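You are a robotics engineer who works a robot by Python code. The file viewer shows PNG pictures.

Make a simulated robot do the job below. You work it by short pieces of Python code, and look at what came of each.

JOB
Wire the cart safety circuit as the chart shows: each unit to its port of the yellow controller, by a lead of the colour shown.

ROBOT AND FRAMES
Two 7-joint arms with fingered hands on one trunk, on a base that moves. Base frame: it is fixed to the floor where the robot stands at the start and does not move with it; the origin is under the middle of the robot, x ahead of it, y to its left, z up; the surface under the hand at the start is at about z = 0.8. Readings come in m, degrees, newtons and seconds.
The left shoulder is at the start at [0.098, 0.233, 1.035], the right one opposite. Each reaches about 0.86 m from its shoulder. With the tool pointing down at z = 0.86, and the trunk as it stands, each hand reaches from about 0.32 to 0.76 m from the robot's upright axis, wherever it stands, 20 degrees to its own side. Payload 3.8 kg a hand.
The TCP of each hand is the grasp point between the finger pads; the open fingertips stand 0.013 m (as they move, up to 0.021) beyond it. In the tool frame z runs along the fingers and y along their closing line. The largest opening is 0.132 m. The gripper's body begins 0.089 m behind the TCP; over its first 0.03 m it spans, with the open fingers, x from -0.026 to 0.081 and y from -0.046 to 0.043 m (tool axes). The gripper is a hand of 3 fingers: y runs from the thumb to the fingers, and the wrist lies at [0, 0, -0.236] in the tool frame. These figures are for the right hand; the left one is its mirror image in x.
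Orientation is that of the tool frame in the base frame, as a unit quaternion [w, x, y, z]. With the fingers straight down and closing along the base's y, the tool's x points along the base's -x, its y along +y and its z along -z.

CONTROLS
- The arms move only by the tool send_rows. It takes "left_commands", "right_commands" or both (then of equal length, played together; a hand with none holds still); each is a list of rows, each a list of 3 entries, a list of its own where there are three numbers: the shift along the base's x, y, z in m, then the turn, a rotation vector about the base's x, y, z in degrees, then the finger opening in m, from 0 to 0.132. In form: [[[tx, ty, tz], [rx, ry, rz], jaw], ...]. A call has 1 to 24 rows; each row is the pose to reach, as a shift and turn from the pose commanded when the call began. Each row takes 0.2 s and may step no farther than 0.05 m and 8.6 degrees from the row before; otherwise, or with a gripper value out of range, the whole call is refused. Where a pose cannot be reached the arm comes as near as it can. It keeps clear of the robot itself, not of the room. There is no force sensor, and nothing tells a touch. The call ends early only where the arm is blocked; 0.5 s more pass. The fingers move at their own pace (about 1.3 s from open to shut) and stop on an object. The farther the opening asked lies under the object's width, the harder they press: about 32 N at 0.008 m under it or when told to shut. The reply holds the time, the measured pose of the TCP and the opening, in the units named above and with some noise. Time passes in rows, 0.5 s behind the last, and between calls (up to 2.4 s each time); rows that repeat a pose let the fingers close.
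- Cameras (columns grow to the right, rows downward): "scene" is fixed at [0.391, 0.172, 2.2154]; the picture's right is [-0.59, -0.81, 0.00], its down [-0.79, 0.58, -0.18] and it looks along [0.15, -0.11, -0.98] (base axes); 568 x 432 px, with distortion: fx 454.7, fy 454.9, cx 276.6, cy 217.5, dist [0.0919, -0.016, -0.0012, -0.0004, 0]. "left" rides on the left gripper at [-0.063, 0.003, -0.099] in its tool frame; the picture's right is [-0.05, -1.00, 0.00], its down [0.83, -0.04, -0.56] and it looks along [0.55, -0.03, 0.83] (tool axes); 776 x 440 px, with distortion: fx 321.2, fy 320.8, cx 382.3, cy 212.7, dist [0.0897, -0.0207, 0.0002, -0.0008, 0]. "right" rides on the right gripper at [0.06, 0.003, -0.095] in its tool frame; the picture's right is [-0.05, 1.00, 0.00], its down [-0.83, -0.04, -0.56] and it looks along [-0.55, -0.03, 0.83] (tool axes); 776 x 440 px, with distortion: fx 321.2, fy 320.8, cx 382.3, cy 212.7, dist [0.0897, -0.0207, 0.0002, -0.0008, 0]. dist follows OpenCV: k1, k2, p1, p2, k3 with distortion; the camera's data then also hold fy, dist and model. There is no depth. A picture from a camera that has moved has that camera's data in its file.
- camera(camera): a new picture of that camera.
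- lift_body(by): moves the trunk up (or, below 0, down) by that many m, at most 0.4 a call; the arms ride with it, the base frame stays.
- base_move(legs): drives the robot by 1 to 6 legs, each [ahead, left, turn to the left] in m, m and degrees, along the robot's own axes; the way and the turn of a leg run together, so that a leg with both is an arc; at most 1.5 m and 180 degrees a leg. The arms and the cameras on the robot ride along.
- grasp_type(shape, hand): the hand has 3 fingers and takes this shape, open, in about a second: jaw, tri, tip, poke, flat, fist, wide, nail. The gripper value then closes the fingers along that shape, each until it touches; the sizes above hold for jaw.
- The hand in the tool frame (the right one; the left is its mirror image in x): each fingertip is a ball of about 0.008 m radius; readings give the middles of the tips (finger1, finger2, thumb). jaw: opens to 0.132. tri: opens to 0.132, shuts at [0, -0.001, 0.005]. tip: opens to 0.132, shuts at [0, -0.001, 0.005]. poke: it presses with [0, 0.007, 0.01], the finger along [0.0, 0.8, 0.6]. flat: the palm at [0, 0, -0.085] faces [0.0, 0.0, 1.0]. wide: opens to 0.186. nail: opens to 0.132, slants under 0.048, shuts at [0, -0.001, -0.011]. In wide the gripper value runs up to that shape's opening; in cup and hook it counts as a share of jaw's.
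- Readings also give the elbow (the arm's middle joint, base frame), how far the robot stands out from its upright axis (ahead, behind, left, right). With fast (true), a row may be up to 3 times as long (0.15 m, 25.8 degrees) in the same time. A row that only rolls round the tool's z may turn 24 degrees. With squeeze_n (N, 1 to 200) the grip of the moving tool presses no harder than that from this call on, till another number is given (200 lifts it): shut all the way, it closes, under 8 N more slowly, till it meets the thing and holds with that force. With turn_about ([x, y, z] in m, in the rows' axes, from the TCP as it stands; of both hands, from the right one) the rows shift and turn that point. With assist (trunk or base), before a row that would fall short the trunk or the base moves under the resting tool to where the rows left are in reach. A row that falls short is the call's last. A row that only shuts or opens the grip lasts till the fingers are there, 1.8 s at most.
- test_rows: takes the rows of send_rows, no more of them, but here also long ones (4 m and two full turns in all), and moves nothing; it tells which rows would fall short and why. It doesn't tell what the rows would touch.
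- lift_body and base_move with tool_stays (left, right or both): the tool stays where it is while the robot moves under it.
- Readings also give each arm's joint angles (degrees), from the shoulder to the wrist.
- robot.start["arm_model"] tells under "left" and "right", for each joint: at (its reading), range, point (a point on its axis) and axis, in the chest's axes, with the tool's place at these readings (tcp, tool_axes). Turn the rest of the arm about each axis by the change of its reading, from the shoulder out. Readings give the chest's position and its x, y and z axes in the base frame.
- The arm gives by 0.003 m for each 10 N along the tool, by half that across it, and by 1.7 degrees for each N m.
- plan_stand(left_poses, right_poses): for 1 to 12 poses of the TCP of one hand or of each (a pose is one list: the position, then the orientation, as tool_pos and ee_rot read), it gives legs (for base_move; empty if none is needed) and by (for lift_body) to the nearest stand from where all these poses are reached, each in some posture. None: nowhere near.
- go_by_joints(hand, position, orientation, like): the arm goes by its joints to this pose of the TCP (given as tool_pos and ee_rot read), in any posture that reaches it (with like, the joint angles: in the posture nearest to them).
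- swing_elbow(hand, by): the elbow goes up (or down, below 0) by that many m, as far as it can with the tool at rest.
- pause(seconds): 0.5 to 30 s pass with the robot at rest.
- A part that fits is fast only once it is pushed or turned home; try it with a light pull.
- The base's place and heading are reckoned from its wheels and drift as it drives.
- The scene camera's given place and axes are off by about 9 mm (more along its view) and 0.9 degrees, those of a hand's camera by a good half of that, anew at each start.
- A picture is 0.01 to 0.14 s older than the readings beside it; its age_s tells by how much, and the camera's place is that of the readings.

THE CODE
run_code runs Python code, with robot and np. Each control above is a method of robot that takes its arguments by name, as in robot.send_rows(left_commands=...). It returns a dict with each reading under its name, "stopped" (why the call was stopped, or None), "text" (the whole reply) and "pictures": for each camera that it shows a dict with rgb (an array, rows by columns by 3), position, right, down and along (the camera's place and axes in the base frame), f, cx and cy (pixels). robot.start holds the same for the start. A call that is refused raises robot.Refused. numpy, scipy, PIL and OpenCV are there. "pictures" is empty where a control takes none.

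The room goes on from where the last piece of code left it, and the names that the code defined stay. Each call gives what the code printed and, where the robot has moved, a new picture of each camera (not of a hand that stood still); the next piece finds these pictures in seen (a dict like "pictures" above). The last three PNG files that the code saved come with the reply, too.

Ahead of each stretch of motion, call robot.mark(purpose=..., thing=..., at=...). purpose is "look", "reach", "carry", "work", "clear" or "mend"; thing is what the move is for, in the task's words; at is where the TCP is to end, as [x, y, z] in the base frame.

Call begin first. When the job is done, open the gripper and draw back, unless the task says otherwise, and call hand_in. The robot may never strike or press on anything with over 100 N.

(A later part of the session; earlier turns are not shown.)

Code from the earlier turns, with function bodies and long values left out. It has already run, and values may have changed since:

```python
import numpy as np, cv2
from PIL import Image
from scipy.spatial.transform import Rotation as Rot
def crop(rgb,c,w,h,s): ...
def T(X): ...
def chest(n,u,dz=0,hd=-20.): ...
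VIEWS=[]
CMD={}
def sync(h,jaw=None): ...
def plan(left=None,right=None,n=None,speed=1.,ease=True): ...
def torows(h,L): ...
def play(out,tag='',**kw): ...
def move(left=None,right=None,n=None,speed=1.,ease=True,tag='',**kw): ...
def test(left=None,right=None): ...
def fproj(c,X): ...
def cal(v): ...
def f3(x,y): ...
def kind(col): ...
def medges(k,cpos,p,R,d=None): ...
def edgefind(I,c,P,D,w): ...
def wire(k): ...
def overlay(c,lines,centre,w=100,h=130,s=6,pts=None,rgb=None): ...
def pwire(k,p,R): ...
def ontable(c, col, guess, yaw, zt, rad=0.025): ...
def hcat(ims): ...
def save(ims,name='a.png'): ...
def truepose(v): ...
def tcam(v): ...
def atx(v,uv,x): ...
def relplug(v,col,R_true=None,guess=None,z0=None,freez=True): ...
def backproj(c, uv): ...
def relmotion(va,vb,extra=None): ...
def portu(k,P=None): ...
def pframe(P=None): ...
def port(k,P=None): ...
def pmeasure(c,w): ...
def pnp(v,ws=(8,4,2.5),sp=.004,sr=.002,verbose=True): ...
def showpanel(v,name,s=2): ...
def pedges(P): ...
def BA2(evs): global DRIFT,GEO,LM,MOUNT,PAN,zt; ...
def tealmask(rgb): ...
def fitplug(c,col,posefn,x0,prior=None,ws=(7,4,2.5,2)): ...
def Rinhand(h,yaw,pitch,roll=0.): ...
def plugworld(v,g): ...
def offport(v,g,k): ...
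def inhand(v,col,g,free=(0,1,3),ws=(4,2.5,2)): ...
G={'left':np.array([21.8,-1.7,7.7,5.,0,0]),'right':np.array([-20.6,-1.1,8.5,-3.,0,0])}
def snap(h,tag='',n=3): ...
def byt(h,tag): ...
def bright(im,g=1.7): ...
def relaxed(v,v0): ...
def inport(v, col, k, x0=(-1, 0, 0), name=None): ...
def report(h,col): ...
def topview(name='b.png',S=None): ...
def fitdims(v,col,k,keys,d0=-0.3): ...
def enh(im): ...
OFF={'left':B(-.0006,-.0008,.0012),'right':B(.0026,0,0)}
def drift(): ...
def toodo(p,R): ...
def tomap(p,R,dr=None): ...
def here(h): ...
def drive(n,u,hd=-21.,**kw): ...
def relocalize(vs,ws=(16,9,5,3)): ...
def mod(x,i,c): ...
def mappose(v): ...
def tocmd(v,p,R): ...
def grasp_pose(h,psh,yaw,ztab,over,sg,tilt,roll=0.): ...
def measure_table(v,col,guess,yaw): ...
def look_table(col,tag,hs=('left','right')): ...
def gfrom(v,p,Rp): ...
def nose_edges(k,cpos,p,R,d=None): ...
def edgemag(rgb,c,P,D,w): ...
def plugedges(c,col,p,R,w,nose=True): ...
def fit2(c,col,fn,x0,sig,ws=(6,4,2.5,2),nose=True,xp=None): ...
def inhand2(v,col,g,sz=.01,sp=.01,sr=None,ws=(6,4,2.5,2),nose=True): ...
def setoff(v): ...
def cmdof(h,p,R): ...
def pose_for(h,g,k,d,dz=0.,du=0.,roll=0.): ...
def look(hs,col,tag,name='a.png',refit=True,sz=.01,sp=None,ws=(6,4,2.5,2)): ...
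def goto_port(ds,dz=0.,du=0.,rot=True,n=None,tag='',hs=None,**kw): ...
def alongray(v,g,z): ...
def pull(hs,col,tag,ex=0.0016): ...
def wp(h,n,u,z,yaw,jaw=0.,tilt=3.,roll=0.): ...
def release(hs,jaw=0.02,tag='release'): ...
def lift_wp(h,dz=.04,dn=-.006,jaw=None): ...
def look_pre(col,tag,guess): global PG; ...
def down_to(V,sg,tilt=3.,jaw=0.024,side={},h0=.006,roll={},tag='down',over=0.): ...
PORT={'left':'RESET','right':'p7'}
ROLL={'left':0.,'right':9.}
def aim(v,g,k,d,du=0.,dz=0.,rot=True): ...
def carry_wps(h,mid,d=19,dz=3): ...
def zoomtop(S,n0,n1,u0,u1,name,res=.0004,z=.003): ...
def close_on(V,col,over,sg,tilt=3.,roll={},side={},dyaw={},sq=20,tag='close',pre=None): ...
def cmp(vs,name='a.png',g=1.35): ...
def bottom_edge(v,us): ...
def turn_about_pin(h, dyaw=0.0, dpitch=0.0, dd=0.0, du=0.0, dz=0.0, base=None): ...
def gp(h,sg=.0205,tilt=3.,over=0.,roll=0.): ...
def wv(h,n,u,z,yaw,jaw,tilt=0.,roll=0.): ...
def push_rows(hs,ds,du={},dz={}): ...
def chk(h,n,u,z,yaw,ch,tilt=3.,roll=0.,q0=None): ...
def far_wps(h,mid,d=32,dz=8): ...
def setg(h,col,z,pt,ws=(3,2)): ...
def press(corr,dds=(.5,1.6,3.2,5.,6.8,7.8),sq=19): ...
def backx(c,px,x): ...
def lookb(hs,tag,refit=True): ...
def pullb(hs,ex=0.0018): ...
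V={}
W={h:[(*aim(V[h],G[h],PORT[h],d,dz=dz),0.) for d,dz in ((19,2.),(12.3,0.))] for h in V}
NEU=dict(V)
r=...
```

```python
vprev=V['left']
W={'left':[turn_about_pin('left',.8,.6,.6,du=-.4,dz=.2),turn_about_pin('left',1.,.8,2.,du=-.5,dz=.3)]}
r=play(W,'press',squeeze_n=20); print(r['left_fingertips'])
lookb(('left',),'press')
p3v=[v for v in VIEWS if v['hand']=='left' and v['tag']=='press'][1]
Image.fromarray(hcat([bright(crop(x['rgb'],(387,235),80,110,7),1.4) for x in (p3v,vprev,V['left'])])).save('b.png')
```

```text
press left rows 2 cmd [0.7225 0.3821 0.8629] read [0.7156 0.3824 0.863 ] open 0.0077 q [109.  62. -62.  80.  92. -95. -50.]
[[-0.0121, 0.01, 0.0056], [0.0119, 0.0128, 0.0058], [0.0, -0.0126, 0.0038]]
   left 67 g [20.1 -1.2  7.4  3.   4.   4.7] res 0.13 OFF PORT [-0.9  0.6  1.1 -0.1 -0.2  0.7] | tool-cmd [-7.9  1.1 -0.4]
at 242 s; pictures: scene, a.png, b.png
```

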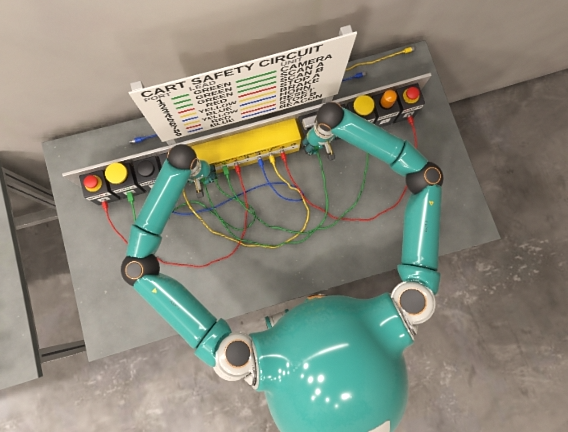

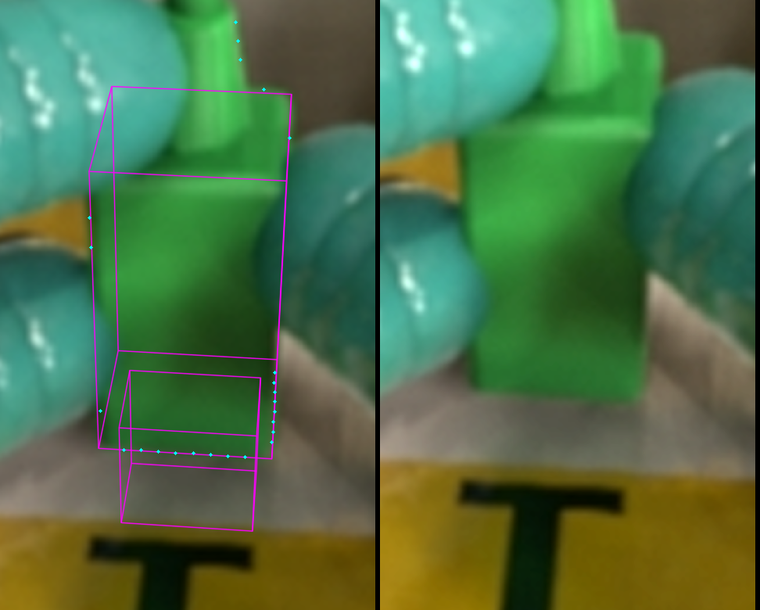

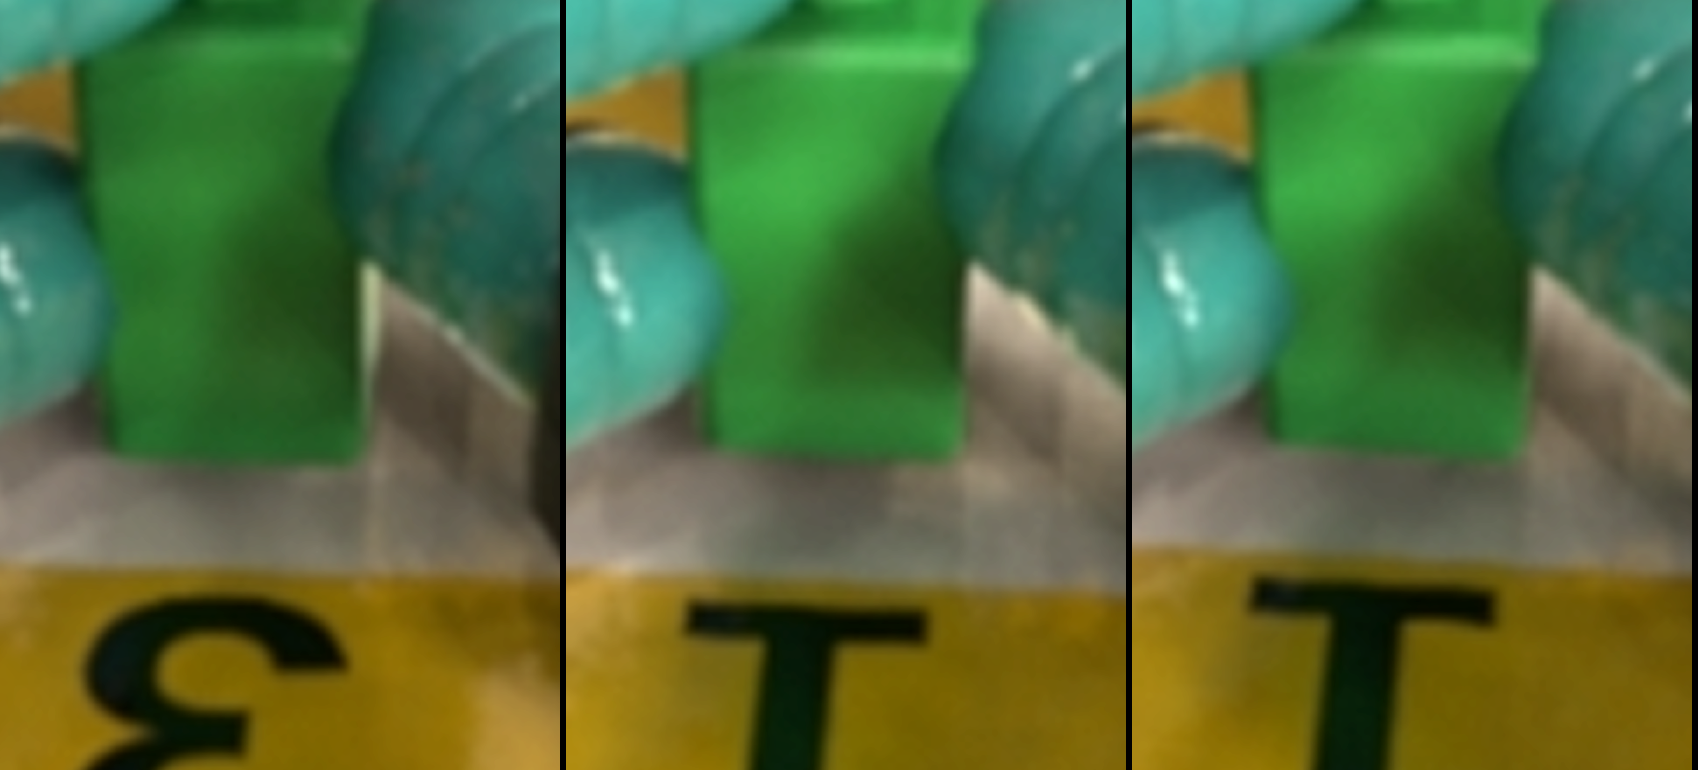

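```python
W={'left':[turn_about_pin('left',0,0,1.5,du=-.2)]}
r=play(W,'press')
lookb(('left',),'press')
```

```text
press left rows 1 cmd [0.724  0.3819 0.8629] read [0.7157 0.3823 0.8628] open 0.0077 q [109.  62. -62.  80.  92. -95. -50.]
   left 68 g [20.2 -1.2  7.4  3.   4.   4.8] res 0.12 OFF PORT [-0.9  0.6  0.8 -0.  -0.2  0.8] | tool-cmd [-9.4  1.3 -0.6]
at 243 s; pictures: scene, a.png
```

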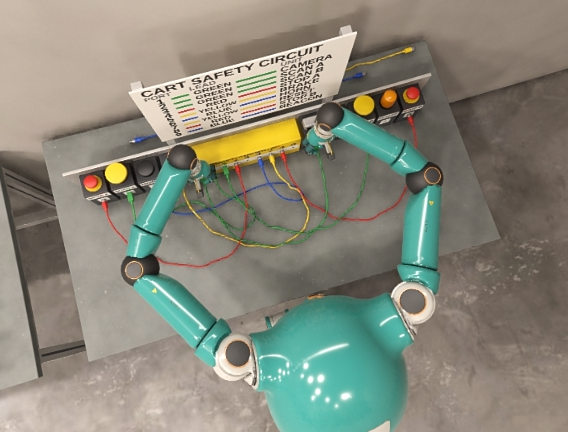

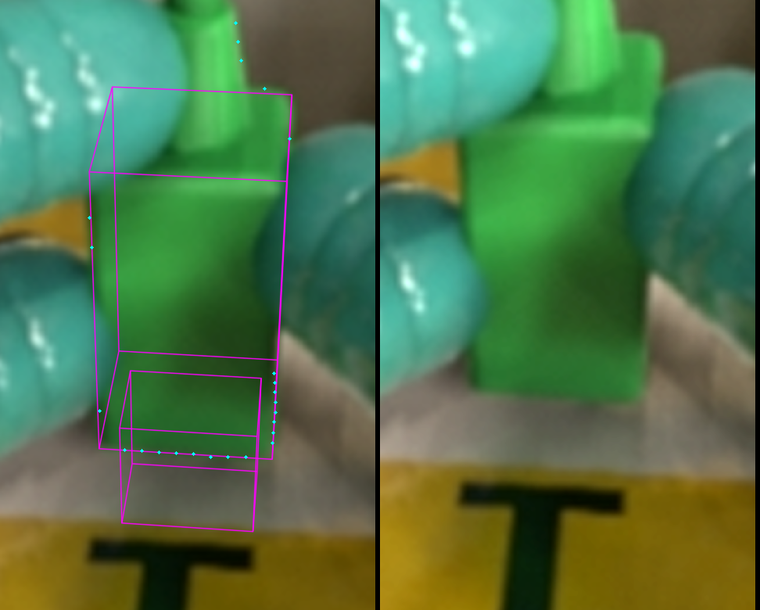

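```python
pullb(('left','right'),.002)
ok=all(abs(offport(V[h],V[h]['g'],PORT[h])[0]+.83*offport(V[h],V[h]['g'],PORT[h])[2])<1.0 for h in V); print(ok)
if ok:
    robot.mark(purpose='clear',thing='green lead plugs in port 1 and CAMERA',at=[float(x) for x in lift_wp('right')[0]])
    release(('left','right'),{'left':0.017,'right':0.02})
    r=move(left=[lift_wp('left',.025,-.004,0.018),lift_wp('left',.06,-.035,0.024)],right=[lift_wp('right',.025,-.004,0.021),lift_wp('right',.06,-.035,0.024)],speed=.8,tag='up')
    VU={h:snap(h,'up',5) for h in ('left','right')}
```

```text
pull left rows 2 cmd [0.7127 0.3837 0.8629] read [0.7137 0.3835 0.8602] open 0.0077 q [109.  63. -61.  82.  92. -95. -48.]
pull right rows 2 cmd [0.7046 0.0158 0.8621] read [0.705  0.0175 0.8605] open 0.0081 q [112.  55. -62.  79.  90. -97. -45.]
   left 73 g [21.2 -1.1  7.4  3.   4.   4.3] res 0.09 OFF PORT [-1.   0.5  0.8  0.1  0.5  0.2] | tool-cmd [ 0.8 -0.4 -0.9]
   right 115 g [-20.8  -0.2   7.2  -3.3   3.9  -3.2] res 0.23 OFF PORT [-1.2  0.4  1.2  0.8 -0.7 -0.8] | tool-cmd [-0.9  1.   0.4]
   pull left [ 0.8  0.  -0.3]
   pull right [ 1.2  0.1 -0.2]
True
release left rows 2 cmd [0.7134 0.3837 0.8626] read [0.7111 0.3843 0.8622] open 0.0176 q [109.  63. -61.  82.  92. -95. -48.]
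release right rows 2 cmd [0.7058 0.0159 0.8618] read [0.7058 0.0165 0.8629] open 0.0214 q [112.  55. -62.  79.  90. -97. -45.]
up left rows 4 cmd [0.6784 0.3837 0.9226] read [0.6778 0.3857 0.9211] open 0.0233 q [ 113.   68.  -59.   89.   97. -100.  -43.]
up right rows 4 cmd [0.6708 0.0159 0.9218] read [0.6713 0.0178 0.9217] open 0.0234 q [ 115.   59.  -59.   86.   94. -103.  -39.]
at 246 s; pictures: scene, right, left, a.png
```

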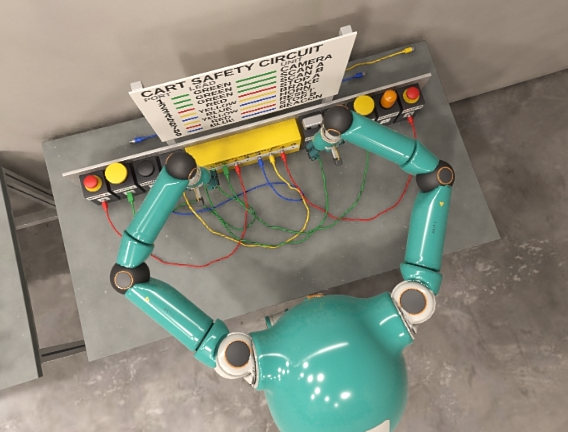

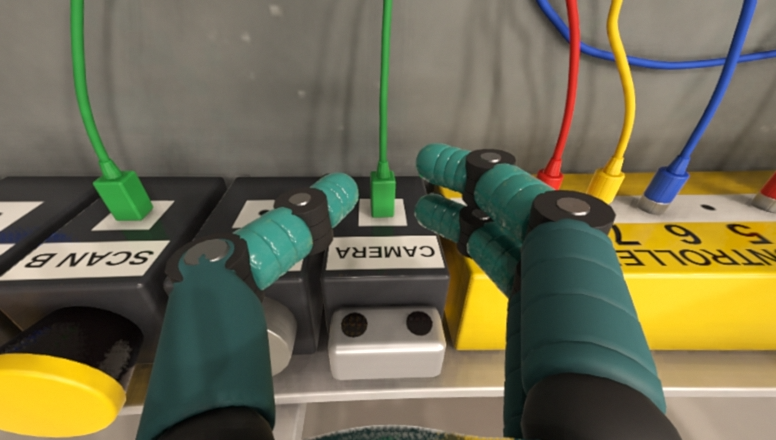

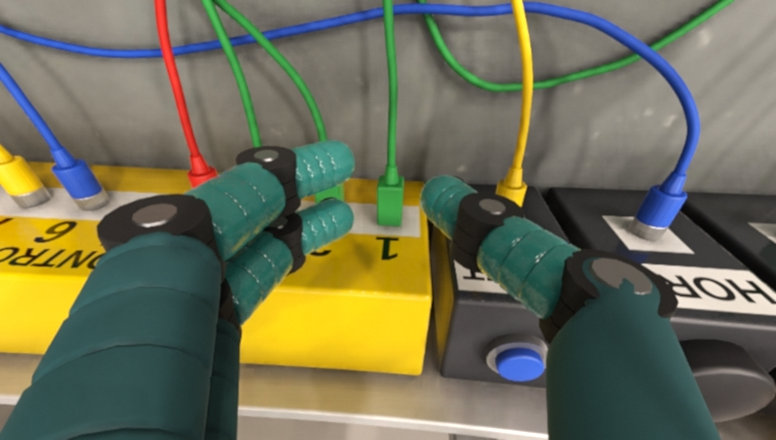

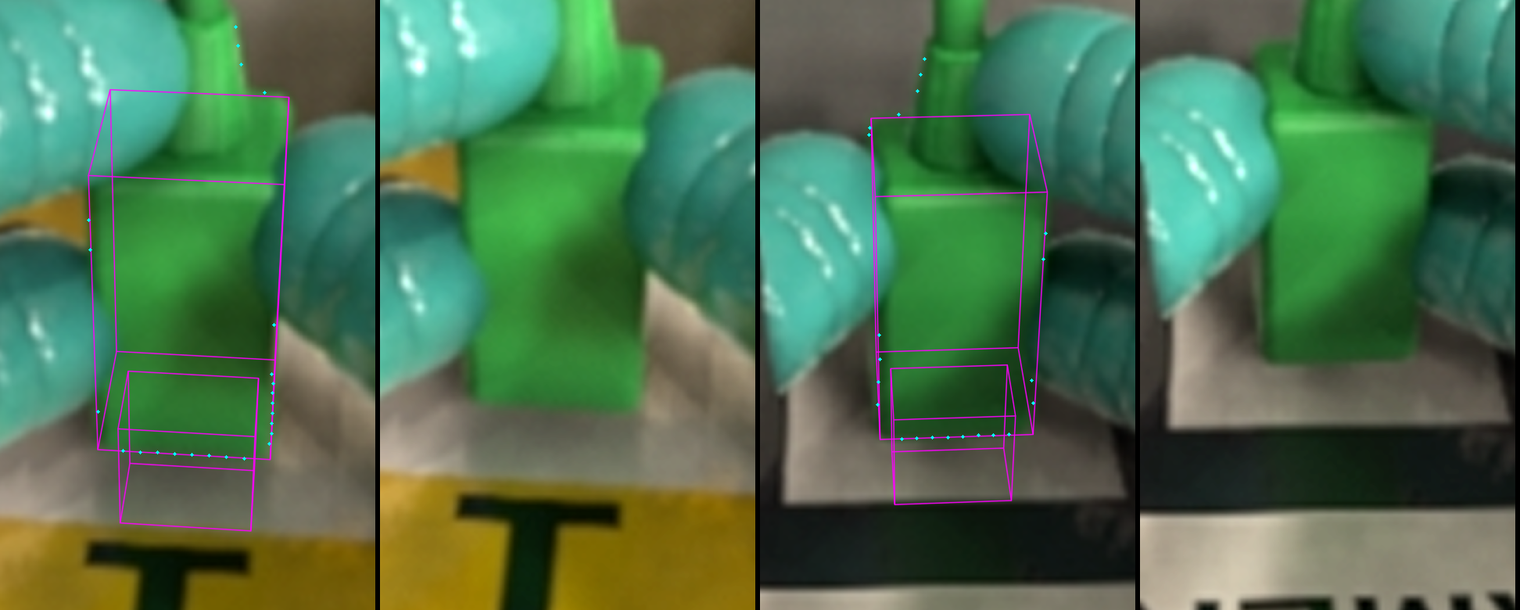

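```python
COL={'p1':'green','p2':'green','p3':'green','p4':'red','p5':'yellow','p6':'blue','p7':'yellow','p8':'red','p9':'blue','STOPA':'red','SCANA':'green','HORN':'blue','RESET':'yellow','CAMERA':'green','BRAKE':'yellow','SCANB':'green','BEACON':'blue','STOPB':'red'}
def seat(v,k,s=5,w=64,h=84):
    col=COL[k]; o,Rp=pframe(); c=cal(v)
    def fn(y):
        R=Rp@Rot.from_euler('ZY',[y[1],-y[2]],degrees=True).as_matrix(); return port(k)+Rp@np.array([y[0],y[3],y[4]])*1e-3,R
    x,info=fit2(c,col,fn,[-.5,0,0,0,0],[5,2,1.5,.4,.15],(4,2.5,2),False); p,R=fn(x)
    im=overlay(c,pwire(kind(col),p,R),fproj(c,p-R[:,0]*.014)[0],pts=info['E'],w=w,h=h,s=s,rgb=bright(c['rgb'],1.3)).copy()
    cv2.putText(im,'%s %.1f'%(k,x[0]),(4,20),0,.7,(255,255,255),2)
    print(k,v['hand'],v['tag'],x.round(1),info['sd'][0].round(2),len(info['E']),'res %.2f'%info['rms']); return im
for v in VU.values(): v['dp']=np.zeros(6); pnp(v)
vl=[v for v in VIEWS if v['hand']=='left' and 'pe' in v]; vr=[v for v in VIEWS if v['hand']=='right' and 'pe' in v]
print([(i,v['tag'],v['stand']) for i,v in enumerate(vl)][-40:]); print([(i,v['tag'],v['stand']) for i,v in enumerate(vr)][-45:])
ims=[seat(VU['left'],k) for k in ('p1','p6','p7','HORN')]+[seat(VU['right'],k) for k in ('CAMERA','SCANB','p6')]
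save(ims)
```

```text
pnp left up 92 med 0.13 dp [-0.59  0.68  0.24] [-0.19 -0.05 -0.17]
pnp right up 167 med 0.09 dp [-1.06  1.19  0.78] [ 0.11  0.07 -0.06]
[(11, 'chk', 1), (12, 'pu4', 1), (13, 'pu5', 1), (14, 'g1d', 2), (15, 'g1e', 2), (16, 'g1f', 2), (17, 'g1g', 2), (18, 'g1h', 2), (19, 'y1d', 2), (20, 'y1e', 2), (21, 'y1f', 2), (22, 'y1g', 2), (23, 'seatY', 2), (24, 'carry', 2), (25, 'mouth', 2), (26, 'in', 2), (27, 'sq', 2), (28, 'push', 2), (29, 'push', 2), (30, 'pull', 2), (31, 'carry', 3), (32, 'mouth', 3), (33, 'in', 3), (34, 'push', 3), (35, 'pull', 3), (36, 'carry', 3), (37, 'mouth', 3), (38, 'mouth2', 3), (39, 'in', 3), (40, 'press', 3), (41, 'press', 3), (42, 'pull', 3), (43, 'carry', 5), (44, 'mouth', 5), (45, 'in', 5), (46, 'press', 5), (47, 'press', 5), (48, 'press', 5), (49, 'pull', 5), (50, 'up', 5)]
[(29, 'y2b', 2), (30, 'y2c', 2), (31, 'y2d', 2), (32, 'y2e', 2), (33, 'y2f', 2), (34, 'y2g', 2), (35, 'pre', 2), (36, 'pre', 2), (37, 'tab', 2), (38, 'close', 2), (39, 'carry', 2), (40, 'mouth', 2), (41, 'in', 2), (42, 'in2', 2), (43, 'sq', 2), (44, 'push', 2), (45, 'push', 2), (46, 'pull', 2), (47, 'pre', 2), (48, 'carry', 2), (49, 'mouth', 2), (50, 'in', 2), (51, 'sq', 2), (52, 'push', 2), (53, 'push', 2), (54, 'pull', 2), (55, 'pre', 2), (56, 'carry', 3), (57, 'mouth', 3), (58, 'in', 3), (59, 'push', 3), (60, 'pull', 3), (61, 'carry', 3), (62, 'mouth', 3), (63, 'mouth2', 3), (64, 'in', 3), (65, 'press', 3), (66, 'press', 3), (67, 'pull', 3), (68, 'carry', 5), (69, 'mouth', 5), (70, 'in', 5), (71, 'press', 5), (72, 'pull', 5), (73, 'up', 5)]
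p1 left up [-0.5 -0.1 -0.3  0.1  0. ] 0.29 48 res 0.13
p6 left up [-0.1  0.7 -2.2 -0.4  0.1] 0.32 39 res 0.28
p7 left up [-0.2  1.2 -0.2 -0.3  0. ] 0.29 22 res 0.11
HORN left up [0.1 1.5 0.4 0.2 0. ] 0.35 39 res 0.29
CAMERA right up [-0.4 -0.2 -0.1  0.4  0. ] 0.27 48 res 0.21
SCANB right up [-0.5  0.3 -0.5 -0.2  0. ] 0.22 45 res 0.17
p6 right up [ 0.4 -0.4 -1.3  0.   0. ] 0.34 36 res 0.23
at 246 s; pictures: none, as the robot has not moved
```

```python
ims=[seat(vr[54],'p2'),seat(vl[42],'p2'),seat(vl[30],'SCANA'),seat(vl[49],'RESET'),seat(vl[35],'p4'),seat(vr[72],'p8'),seat(vr[54],'p7'),seat(vl[49],'p3')]
Image.fromarray(np.vstack([hcat(ims[:4]),hcat(ims[4:])])).save('a.png')
```

```text
p2 right pull [-1.2 -0.3  0.4  0.  -0. ] 0.25 21 res 0.26
p2 left pull [-1.6  0.5  0.2 -0.1  0. ] 0.3 22 res 0.22
SCANA left pull [-1.4 -0.3 -0.2 -0.1  0. ] 0.22 20 res 0.20
RESET left pull [-0.9  2.1  0.4 -0.   0. ] 0.33 39 res 0.26
p4 left pull [ 0.3 -0.5  0.6  0.  -0. ] 0.21 24 res 0.24
p8 right pull [ 0.2  0.3 -0.2  0.3  0. ] 0.3 39 res 0.24
p7 right pull [ 0.3  0.3  0.2  0.1 -0. ] 0.3 23 res 0.11
p3 left pull [-0.4  0.2  0.3  0.1 -0. ] 0.23 20 res 0.22
at 246 s; pictures: a.png
```

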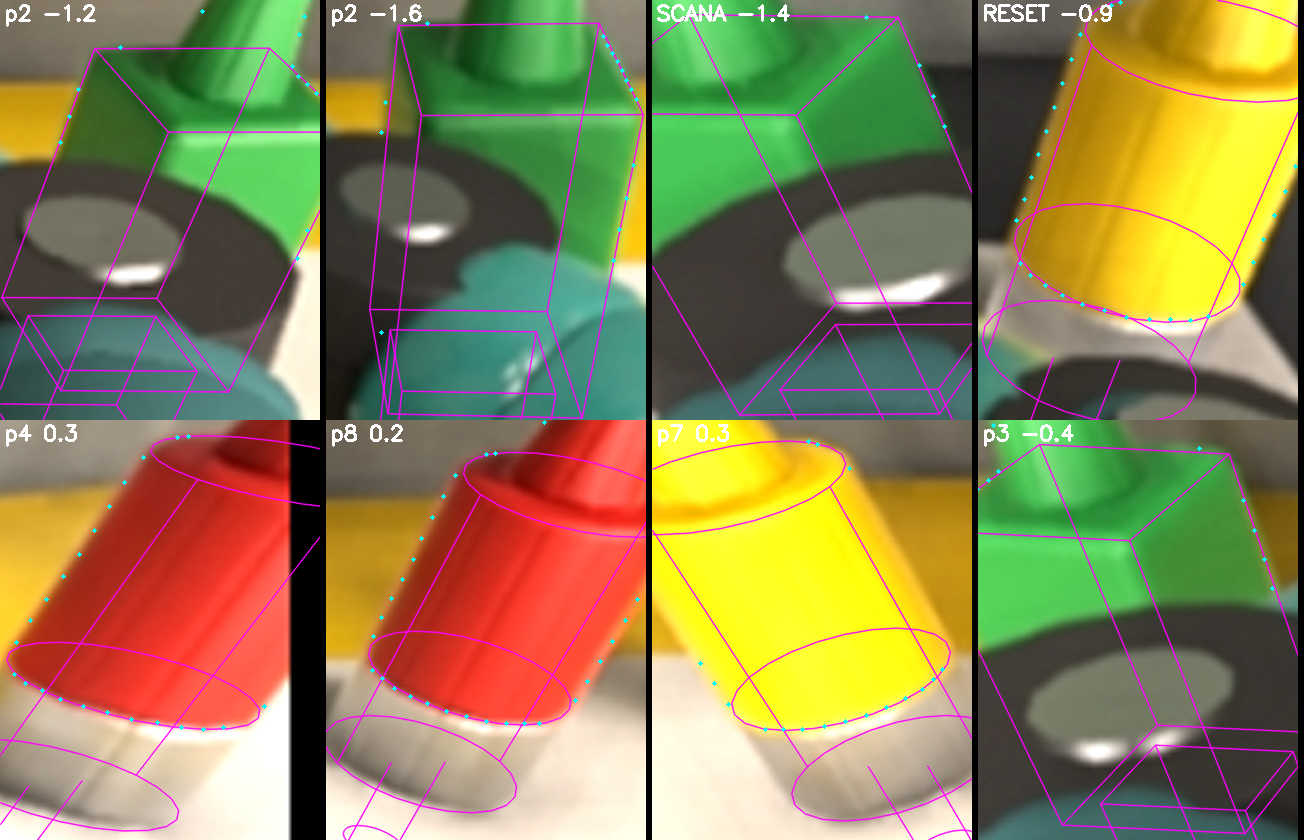

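```python
for h,L,rng in (('left',vl,range(0,24)),('right',vr,range(0,29))):
    for i in rng:
        v=L[i]
        if 'g' not in v: continue
        p,R=plugworld(v,v['g']); k=min(COL,key=lambda k:np.linalg.norm(port(k)-p)); e=offport(v,v['g'],k)
        print(h,i,v['tag'],k,'d,u,z',e[:3].round(1),'dcorr %.1f'%(e[0]+.83*e[2]),'tool-cmd',(T(truepose(v)[0]-v['cmd'][0])*1e3).round(1),'g',v['g'].round(1))
```

```text
left 14 g1d SCANA d,u,z [-21.8  -0.2   3.1] dcorr -19.2 tool-cmd [-0.8  0.9  0.2] g [23.4  0.7  7.3  3.8  6.2 10.1]
left 15 g1e SCANA d,u,z [-12.3  -0.6  -0.8] dcorr -12.9 tool-cmd [-0.9  0.2 -0.5] g [23.7  0.6  7.3  5.1  7.3  8. ]
left 16 g1f SCANA d,u,z [-4.2 -0.1  0.6] dcorr -3.7 tool-cmd [-7.3  0.2  0.2] g [21.4  0.9  6.   4.2  6.4  7.6]
left 17 g1g SCANA d,u,z [-1.2  0.   0.2] dcorr -1.0 tool-cmd [-5.3  0.2 -0.3] g [21.3  0.7  6.3  4.3  3.9  7.6]
left 18 g1h SCANA d,u,z [-0.8 -0.1  0.2] dcorr -0.6 tool-cmd [ 0.6 -0.3 -0.7] g [21.7  0.4  6.3  4.7  3.9  7.8]
left 19 y1d RESET d,u,z [-21.6   2.1   1.4] dcorr -20.4 tool-cmd [-1.   1.1 -0.9] g [20.9 -0.7  5.7  4.1  3.7 -0.1]
left 20 y1e RESET d,u,z [-9.7  0.2  0.7] dcorr -9.2 tool-cmd [-0.7  1.  -0.2] g [20.8 -1.   5.7  4.6  3.7 -0.1]
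left 21 y1f RESET d,u,z [-0.9 -0.2  0.1] dcorr -0.8 tool-cmd [-4.   0.7  0.1] g [20.6 -1.2  6.4  5.3  3.7 -0.1]
left 22 y1g RESET d,u,z [-0.9 -0.3  0.1] dcorr -0.8 tool-cmd [ 0.3  0.9 -0.3] g [21.2 -1.2  6.4  5.1  3.7 -0.1]
right 19 g1d p2 d,u,z [-22.4   1.3   5. ] dcorr -18.2 tool-cmd [-0.1  0.4  1.6] g [-21.5  -0.3   6.8  -4.2   4.5  -5.9]
right 20 g1e p2 d,u,z [-12.8   0.2  -0.5] dcorr -13.2 tool-cmd [-0.6 -0.1  1.2] g [-21.8   0.4   6.8  -3.1   5.6  -1.1]
right 21 g1f p2 d,u,z [-1.4  1.   0.7] dcorr -0.8 tool-cmd [-5.2  0.6  2. ] g [-21.1   0.2   6.4  -3.6   5.4   0.3]
right 22 g1g p2 d,u,z [-1.1  0.3  0.4] dcorr -0.8 tool-cmd [-5.4  0.7  1.6] g [-20.8  -0.7   6.8  -4.5   3.8  -6.5]
right 23 g1h p2 d,u,z [-1.2  0.9  0.3] dcorr -0.9 tool-cmd [0.5 0.2 1. ] g [-21.2  -0.4   6.8  -3.9   3.8  -5.6]
right 25 y1d p7 d,u,z [-17.    2.7   2.2] dcorr -15.1 tool-cmd [0.9 1.4 0.5] g [-22.3  -0.9   6.2  -4.4   4.   -0.5]
right 26 y1e p7 d,u,z [-13.1   3.8   1.3] dcorr -12.0 tool-cmd [0.2 1.3 1.2] g [-20.3   3.3   6.2  -5.9   4.   -0.5]
at 246 s; pictures: none, as the robot has not moved
```

```python
for h in VU: setoff(VU[h])
PORT.update(left='SCANA',right='p2'); ROLL.update(left=0.,right=0.)
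G['left']=np.array([21.2,-0.8,8.0,3.,3.5,2.]); G['right']=np.array([-21.2,-0.6,8.4,-3.,3.5,-1.])
hv=lambda h,d,dz,j:(*pose_for(h,G[h],PORT[h],d,dz),j)
WL=[wp('left',0.675,0.50,0.925,0,0.024),hv('left',8,42,.023),hv('left',1.3,22,.022)]
WR=[wp('right',0.675,0.20,0.925,0,0.022),hv('right',8,42,.019),hv('right',1.3,22,.018)]
test(WL,WR)
ch=chest(.0927,.1848,0,-21.5); print(chk('left',.716,.608,.86,-3,ch),chk('right',.712,.346,.86,3,ch))
robot.mark(purpose='reach',thing='green plugs in SCAN A and port 2, to press them fully home',at=[float(x) for x in hv('right',1,0,0)[0]])
r=move(left=WL,right=WR,speed=.9,tag='hover')
V={}; ims=[]
for h in ('left','right'):
    v=snap(h,'hover'); v['dp']=np.zeros(6); pnp(v); V[h]=v; ims.append(seat(v,PORT[h],s=6)); print(offport(v,G[h],PORT[h]).round(1))
save(ims)
```

```text
right hand would fall short: row 9, 10, 11 (row 9: the arm is stretched; short by 0.008 m and 0.0 degrees; no clear posture reaches the last pose from here; it does with the base 0.1 m ahead and 0.0 to the left; it does with the tool turned by [13.0, -27.0, 1.0] degrees about the base axes; with assist the robot looks for a place from which the rows are in reach)
left fingertips at the last pose, as now bent (base frame): [[0.865, 0.31, 0.879], [0.887, 0.3, 0.88], [0.893, 0.342, 0.879]]
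right fingertips at the last pose, as now bent (base frame): [[0.782, 0.102, 0.876], [0.805, 0.094, 0.878], [0.78, 0.059, 0.877]]
(array([114.556 ,  81.9048, -79.4502,  68.8183,  99.7038, -88.3484, -78.2761]), np.float64(2.6724878530470218e-05)) (array([135.6323,  -4.8545, -85.2059,  10.9689, 102.6351, -87.4485, -50.0036]), np.float64(0.18795468948688987))
hover left rows 11 cmd [0.7204 0.6054 0.8851] read [0.7037 0.5941 0.9115] open 0.0233 q [ 107.   82.  -59.   73.   94. -100.  -74.]
hover right rows 11 cmd [0.7128 0.3429 0.8829] read [0.6954 0.3203 0.9107] open 0.0196 q [138.  -2. -68.  12.  88. -97. -49.]
pnp left hover 111 med 0.11 dp [-0.13 -0.03 -0.22] [-0.17 -0.04 -0.02]
SCANA left hover [-0.9 -0.5 -0.2  0.1  0. ] 0.24 41 res 0.13
[-18.1 -13.1  50.    1.2   0.    0.5]
pnp right hover 126 med 0.13 dp [-0.14 -1.68  0.27] [ 0.15  0.08 -0.04]
p2 right hover [-8.1  1.3  0.1  0.1 -0. ] 1.89 15 res 0.29
[-18.5 -23.6  51.2  -0.4   0.1  -0.2]
at 248 s; pictures: scene, right, left, a.png
```

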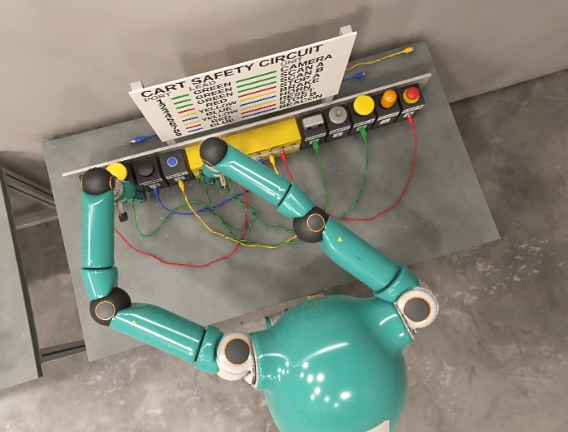

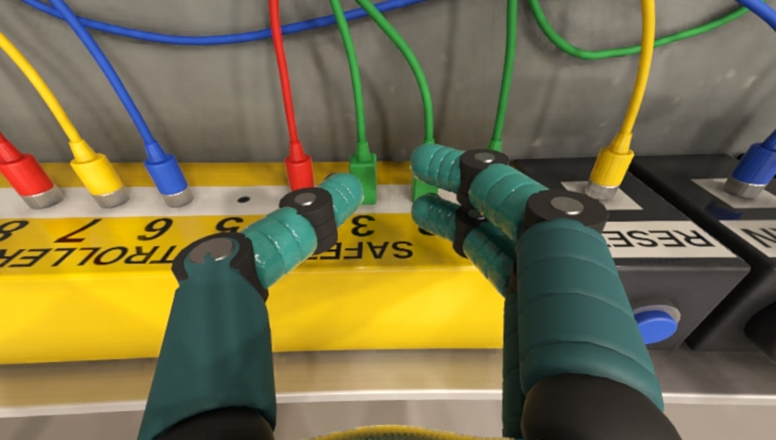

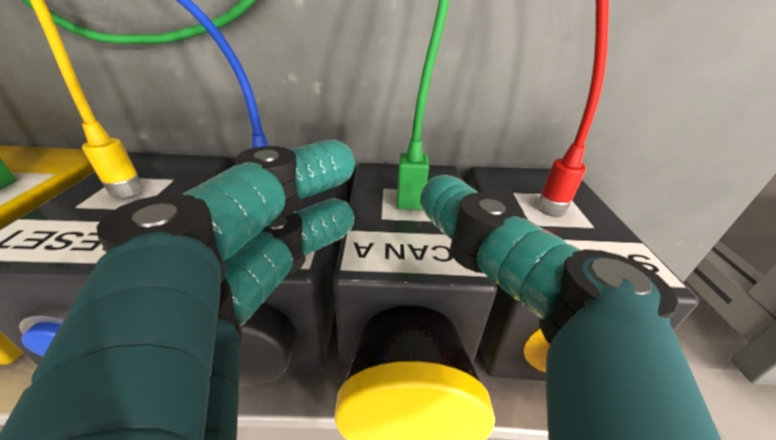

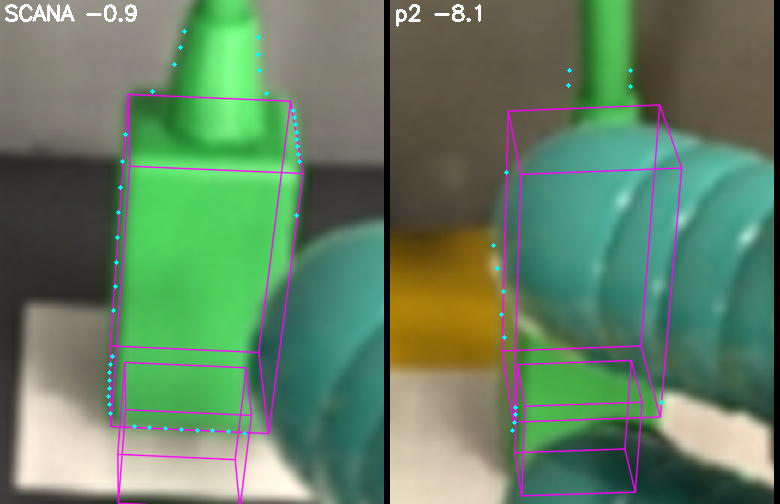

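```python
for h in ('left','right'):
    sync(h); CMD[h][0]=CMD[h][0]-(OFF[h]*0)+np.array([0,0,.001]); V[h]['cmd']=list(CMD[h]); setoff(V[h]); print(h,T(CMD[h][0]),T(OFF[h])*1e3)
CMD['left'][2]=0.0233; CMD['right'][2]=0.0196
_play=play
def play(out,tag='',**kw):
    r=_play(out,tag,**kw)
    for h in out:
        if np.linalg.norm(np.array(r[h+'_tool_pos'])-CMD[h][0])>.014:
            print('SHORT',h,r['text'][:400])
            for k in out: j=CMD[k][2]; sync(k); CMD[k][2]=j
            raise RuntimeError('short')
    return r
def tested(left=None,right=None,**k):
    out=plan(left,right,**k); n=len(next(iter(out.values()))); idx=np.unique(np.linspace(0,n-1,min(n,24)).round().astype(int))
    t=robot.test_rows(**{h+'_commands':torows(h,[L[i] for i in idx]) for h,L in out.items()})['text']
    assert t.startswith('every row'),t
    return out
WL=[hv('left',3,30,.023),hv('left',1.0,7,.022)]
WR=[wp('right',0.66,0.17,0.935,0,0.022),wp('right',0.62,0.0,0.95,0,0.024)]
r=play(tested(WL,WR,speed=.9),'hover')
h='left'; v=snap(h,'hover'); v['dp']=np.zeros(6); pnp(v); V={h:v}; save([seat(v,PORT[h],s=7)]); print(offport(v,G[h],PORT[h]).round(1))
```

```text
left [0.7023 0.5941 0.9129] [-0.1294 -0.0302 -1.2184]
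right [0.6943 0.3235 0.9141] [-0.1392 -1.6777 -0.7323]
hover left rows 10 cmd [0.7198 0.6072 0.87  ] read [0.7209 0.6092 0.8687] open 0.022 q [104.  79. -62.  66.  94. -95. -81.]
hover right rows 10 cmd [0.6207 0.0017 0.9507] read [ 0.62   -0.0013  0.9462] open 0.0242 q [ 118.   67.  -60.  100.   99. -104.  -30.]
pnp left hover 88 med 0.08 dp [-0.3   0.55  1.66] [-0.11 -0.    0.02]
SCANA left hover [-1.  -1.  -0.6 -0.2  0. ] 0.22 48 res 0.18
[-0.1  1.4  7.9 -0.2 -0.1 -0. ]
at 251 s; pictures: scene, right, left, a.png
```

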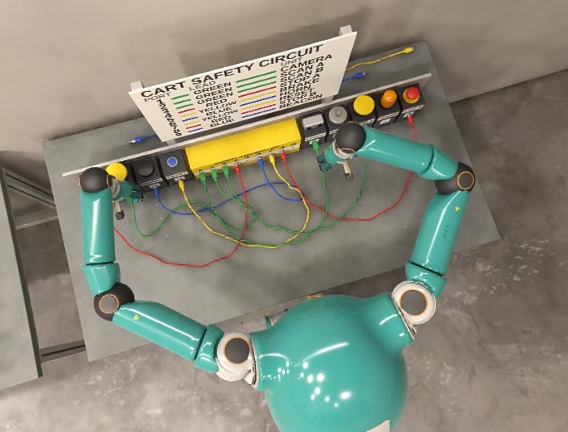

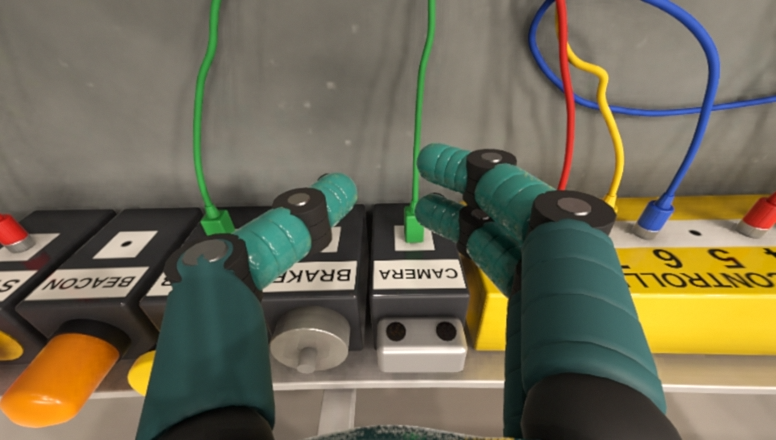

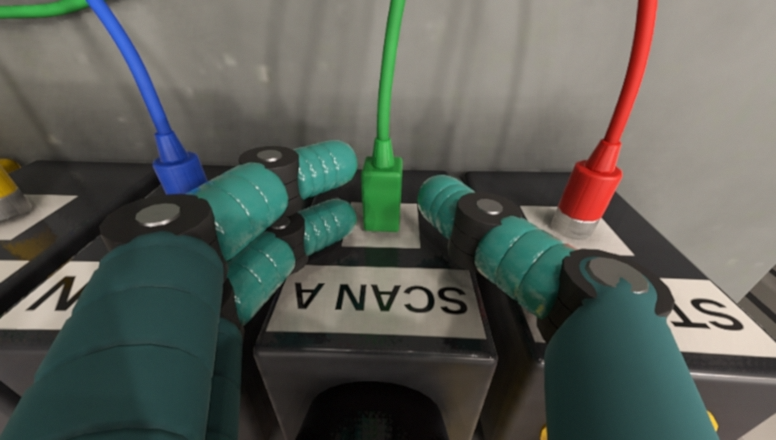

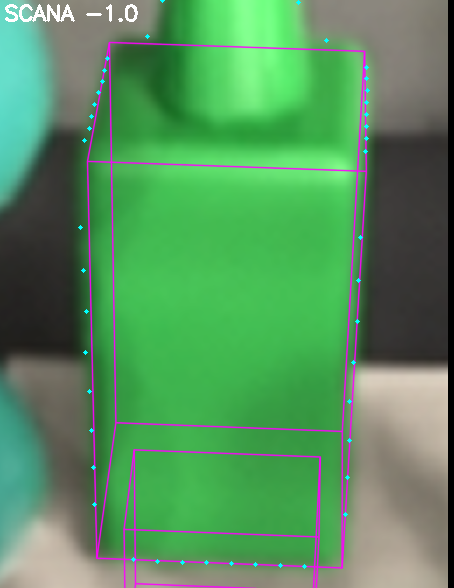

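```python
def repress(h,d0=1.0,dd=8.3,sq=20):
    k=PORT[h]; col=COL[k]; NEU[h]=V[h]; j=CMD[h][2]
    P=lambda d,dz,j:[aim(V[h],G[h],k,d,dz=dz,rot=False)[0],CMD[h][1],j]
    robot.mark(purpose='work',thing='press the plug in %s fully home'%k,at=[float(x) for x in P(0,0,0)[0]])
    r=play({h:[P(d0,2,j),P(d0,-.5,j),P(d0,-.5,0.),P(d0-2,-.3,0.),P(d0-5,0,0.),P(d0-dd+1,0,0.),P(d0-dd,0,0.)]},'repress',squeeze_n=sq); print(r[h+'_fingertips'])
    if col=='green': lookb((h,),'repress')
    else: look((h,),col,'repress',ws=(4,3,2))
    e=offport(V[h],G[h],k); print('dcorr %.2f'%(e[0]+.83*e[2]))
repress('left')
```

```text
repress left rows 7 cmd [0.7271 0.6056 0.8621] read [0.7222 0.6074 0.8609] open 0.0081 q [104.  78. -62.  65.  94. -95. -81.]
[[-0.0119, 0.0105, 0.0051], [0.0126, 0.0128, 0.0049], [0.0002, -0.0119, 0.0033]]
   left 73 g [20.6 -0.8  8.   3.1  3.5  2.8] res 0.12 OFF PORT [ 0.1  0.  -0.4 -0.3 -0.7  0.9] | tool-cmd [-5.7  1.7 -0.5]
dcorr -0.29
at 253 s; pictures: scene, left, a.png
```

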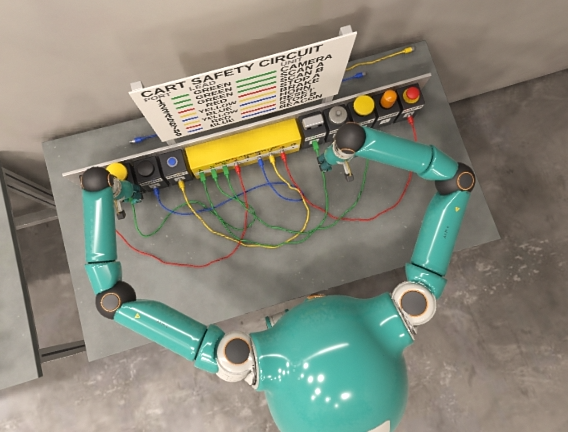

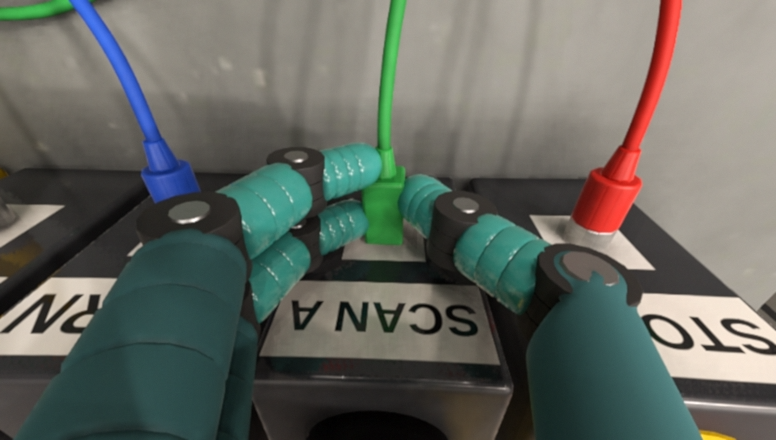

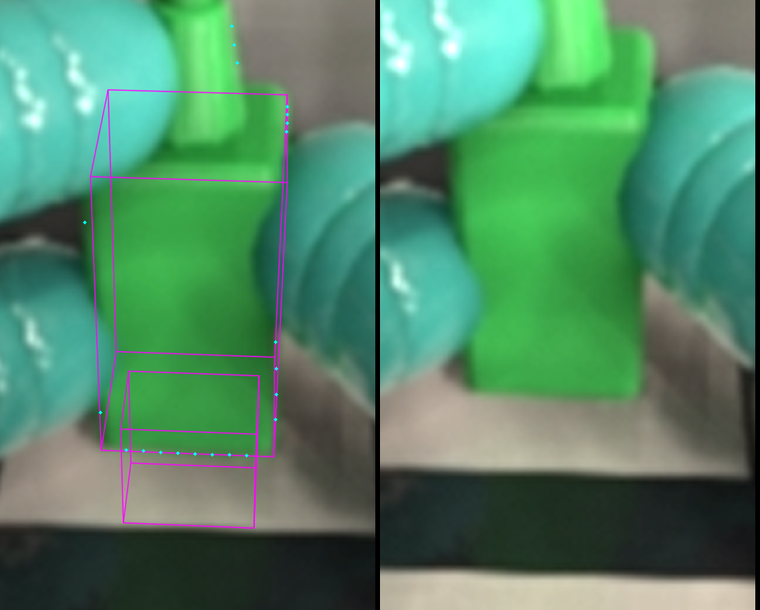

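```python
h='left'
robot.mark(purpose='clear',thing='green plug in SCAN A',at=[float(x) for x in lift_wp(h)[0]])
release((h,),0.021)
v=snap(h,'rel'); v['dp']=np.zeros(6); pnp(v); im0=seat(v,'SCANA',s=7)
PORT[h]='RESET'; G[h]=np.array([21.0,-1.2,7.0,3.5,3.,0.])
WL=[lift_wp(h,.03,-.004,.022),wp(h,0.708,0.53,0.905,-3,0.022),hv(h,3,30,.022),hv(h,1.0,8,.022)]
robot.mark(purpose='reach',thing='yellow plug in RESET, to press it fully home',at=[float(x) for x in hv(h,1,0,0)[0]])
r=play(tested(WL,speed=.8),'hover')
v=snap(h,'hover'); v['dp']=np.zeros(6); pnp(v); V={h:v}; save([im0,seat(v,PORT[h],s=7),seat(v,'HORN',s=7)]); print(offport(v,G[h],PORT[h]).round(1))
```

```text
release left rows 2 cmd [0.7206 0.6058 0.8619] read [0.7228 0.6065 0.8614] open 0.0224 q [104.  79. -62.  66.  94. -94. -80.]
pnp left rel 78 med 0.09 dp [ 0.3  -0.32  0.22] [0.02 0.01 0.02]
SCANA left rel [-0.4 -0.5 -0.7 -0.3  0.1] 0.22 48 res 0.21
hover left rows 7 cmd [0.7146 0.4498 0.8689] read [0.7153 0.4487 0.8683] open 0.0221 q [108.  68. -61.  82.  90. -97. -55.]
pnp left hover 90 med 0.08 dp [0.01 0.96 1.22] [-0.07  0.03 -0.1 ]
RESET left hover [-0.7  1.2  0.6 -0.2 -0. ] 0.29 39 res 0.14
HORN left hover [0.2 1.4 0.4 0.1 0. ] 0.29 37 res 0.22
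[-1.3 -1.2  8.9  0.2 -0.1 -0.1]
at 256 s; pictures: scene, left, a.png
```

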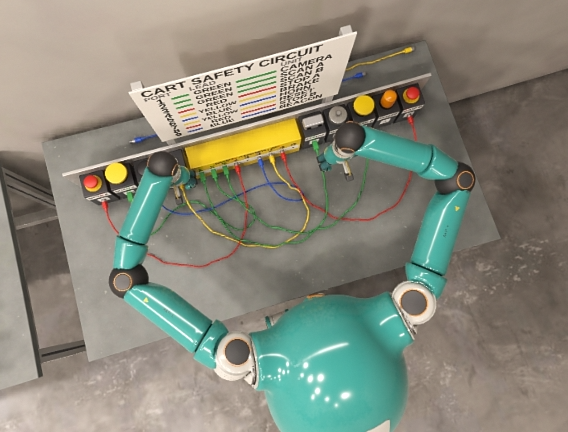

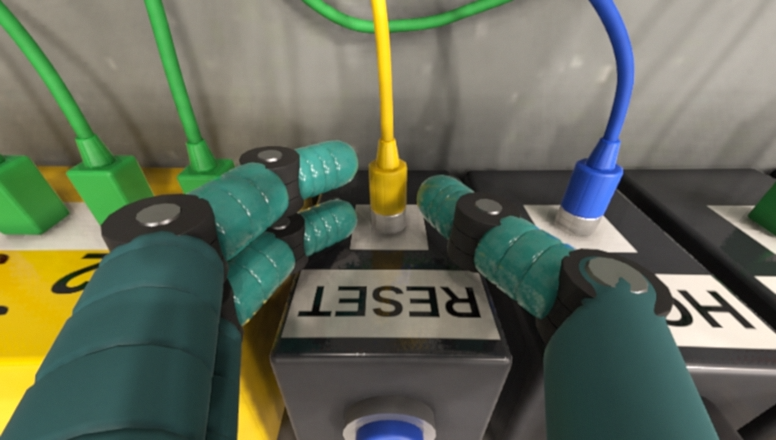

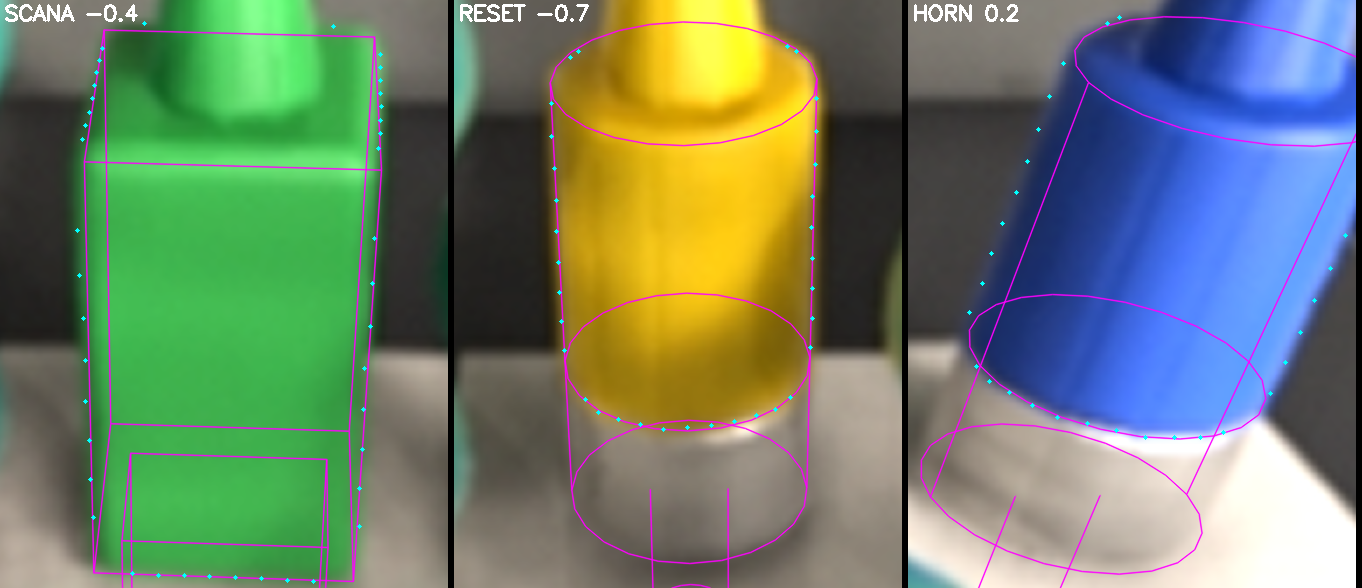

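```python
h='left'
repress(h,d0=.7,dd=8.3,sq=18)
robot.mark(purpose='clear',thing='yellow plug in RESET',at=[float(x) for x in lift_wp(h)[0]])
release((h,),0.019)
v=snap(h,'rel'); v['dp']=np.zeros(6); pnp(v); im0=seat(v,'RESET',s=7)
PORT[h]='p2'; G[h]=np.array([21.4,-0.8,8.6,2.5,3.5,0.])
WL=[lift_wp(h,.03,-.004,.019),wp(h,0.705,0.40,0.903,-3,0.018),hv(h,3,32,.018),hv(h,1.2,16,.018)]
robot.mark(purpose='reach',thing='green plug in port 2, to press it fully home',at=[float(x) for x in hv(h,1,0,0)[0]])
r=play(tested(WL,speed=.8),'hover')
v=snap(h,'hover'); v['dp']=np.zeros(6); pnp(v); V={h:v}; save([im0,seat(v,PORT[h],s=7)]); print(offport(v,G[h],PORT[h]).round(1))
```

```text
repress left rows 7 cmd [0.7236 0.4508 0.86  ] read [0.7178 0.4527 0.8594] open 0.0079 q [107.  68. -61.  80.  90. -96. -56.]
[[-0.0125, 0.0111, 0.0047], [0.0128, 0.0131, 0.0043], [0.0, -0.0111, 0.004]]
   left 75 g [21.2 -0.5  7.   4.2  3.   0. ] res 0.32 OFF PORT [ 0.3  0.6 -0.9  0.7 -0.7 -0. ] | free z,pitch [7.1 4.1] [0.8 1.8] | tool-cmd [-6.8  1.8 -0.1]
dcorr -0.42
release left rows 2 cmd [0.7162 0.4524 0.8593] read [0.7185 0.4527 0.8588] open 0.0201 q [106.  68. -61.  81.  90. -96. -56.]
pnp left rel 82 med 0.08 dp [-0.1   2.1   0.36] [-0.19 -0.05 -0.07]
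RESET left rel [ 0.1 -0.6  0.1 -0.1 -0. ] 0.33 39 res 0.21
hover left rows 6 cmd [0.7114 0.3453 0.8778] read [0.7132 0.3457 0.876 ] open 0.0188 q [113.  56. -63.  80.  89. -99. -43.]
pnp left hover 66 med 0.08 dp [-0.8   0.93  0.15] [-0.    0.11 -0.05]
p2 left hover [-1.2 -0.5  0.4  0.5  0. ] 0.22 48 res 0.19
[-0.7  0.3 14.2  0.   0.   0.3]
at 262 s; pictures: scene, left, a.png
```

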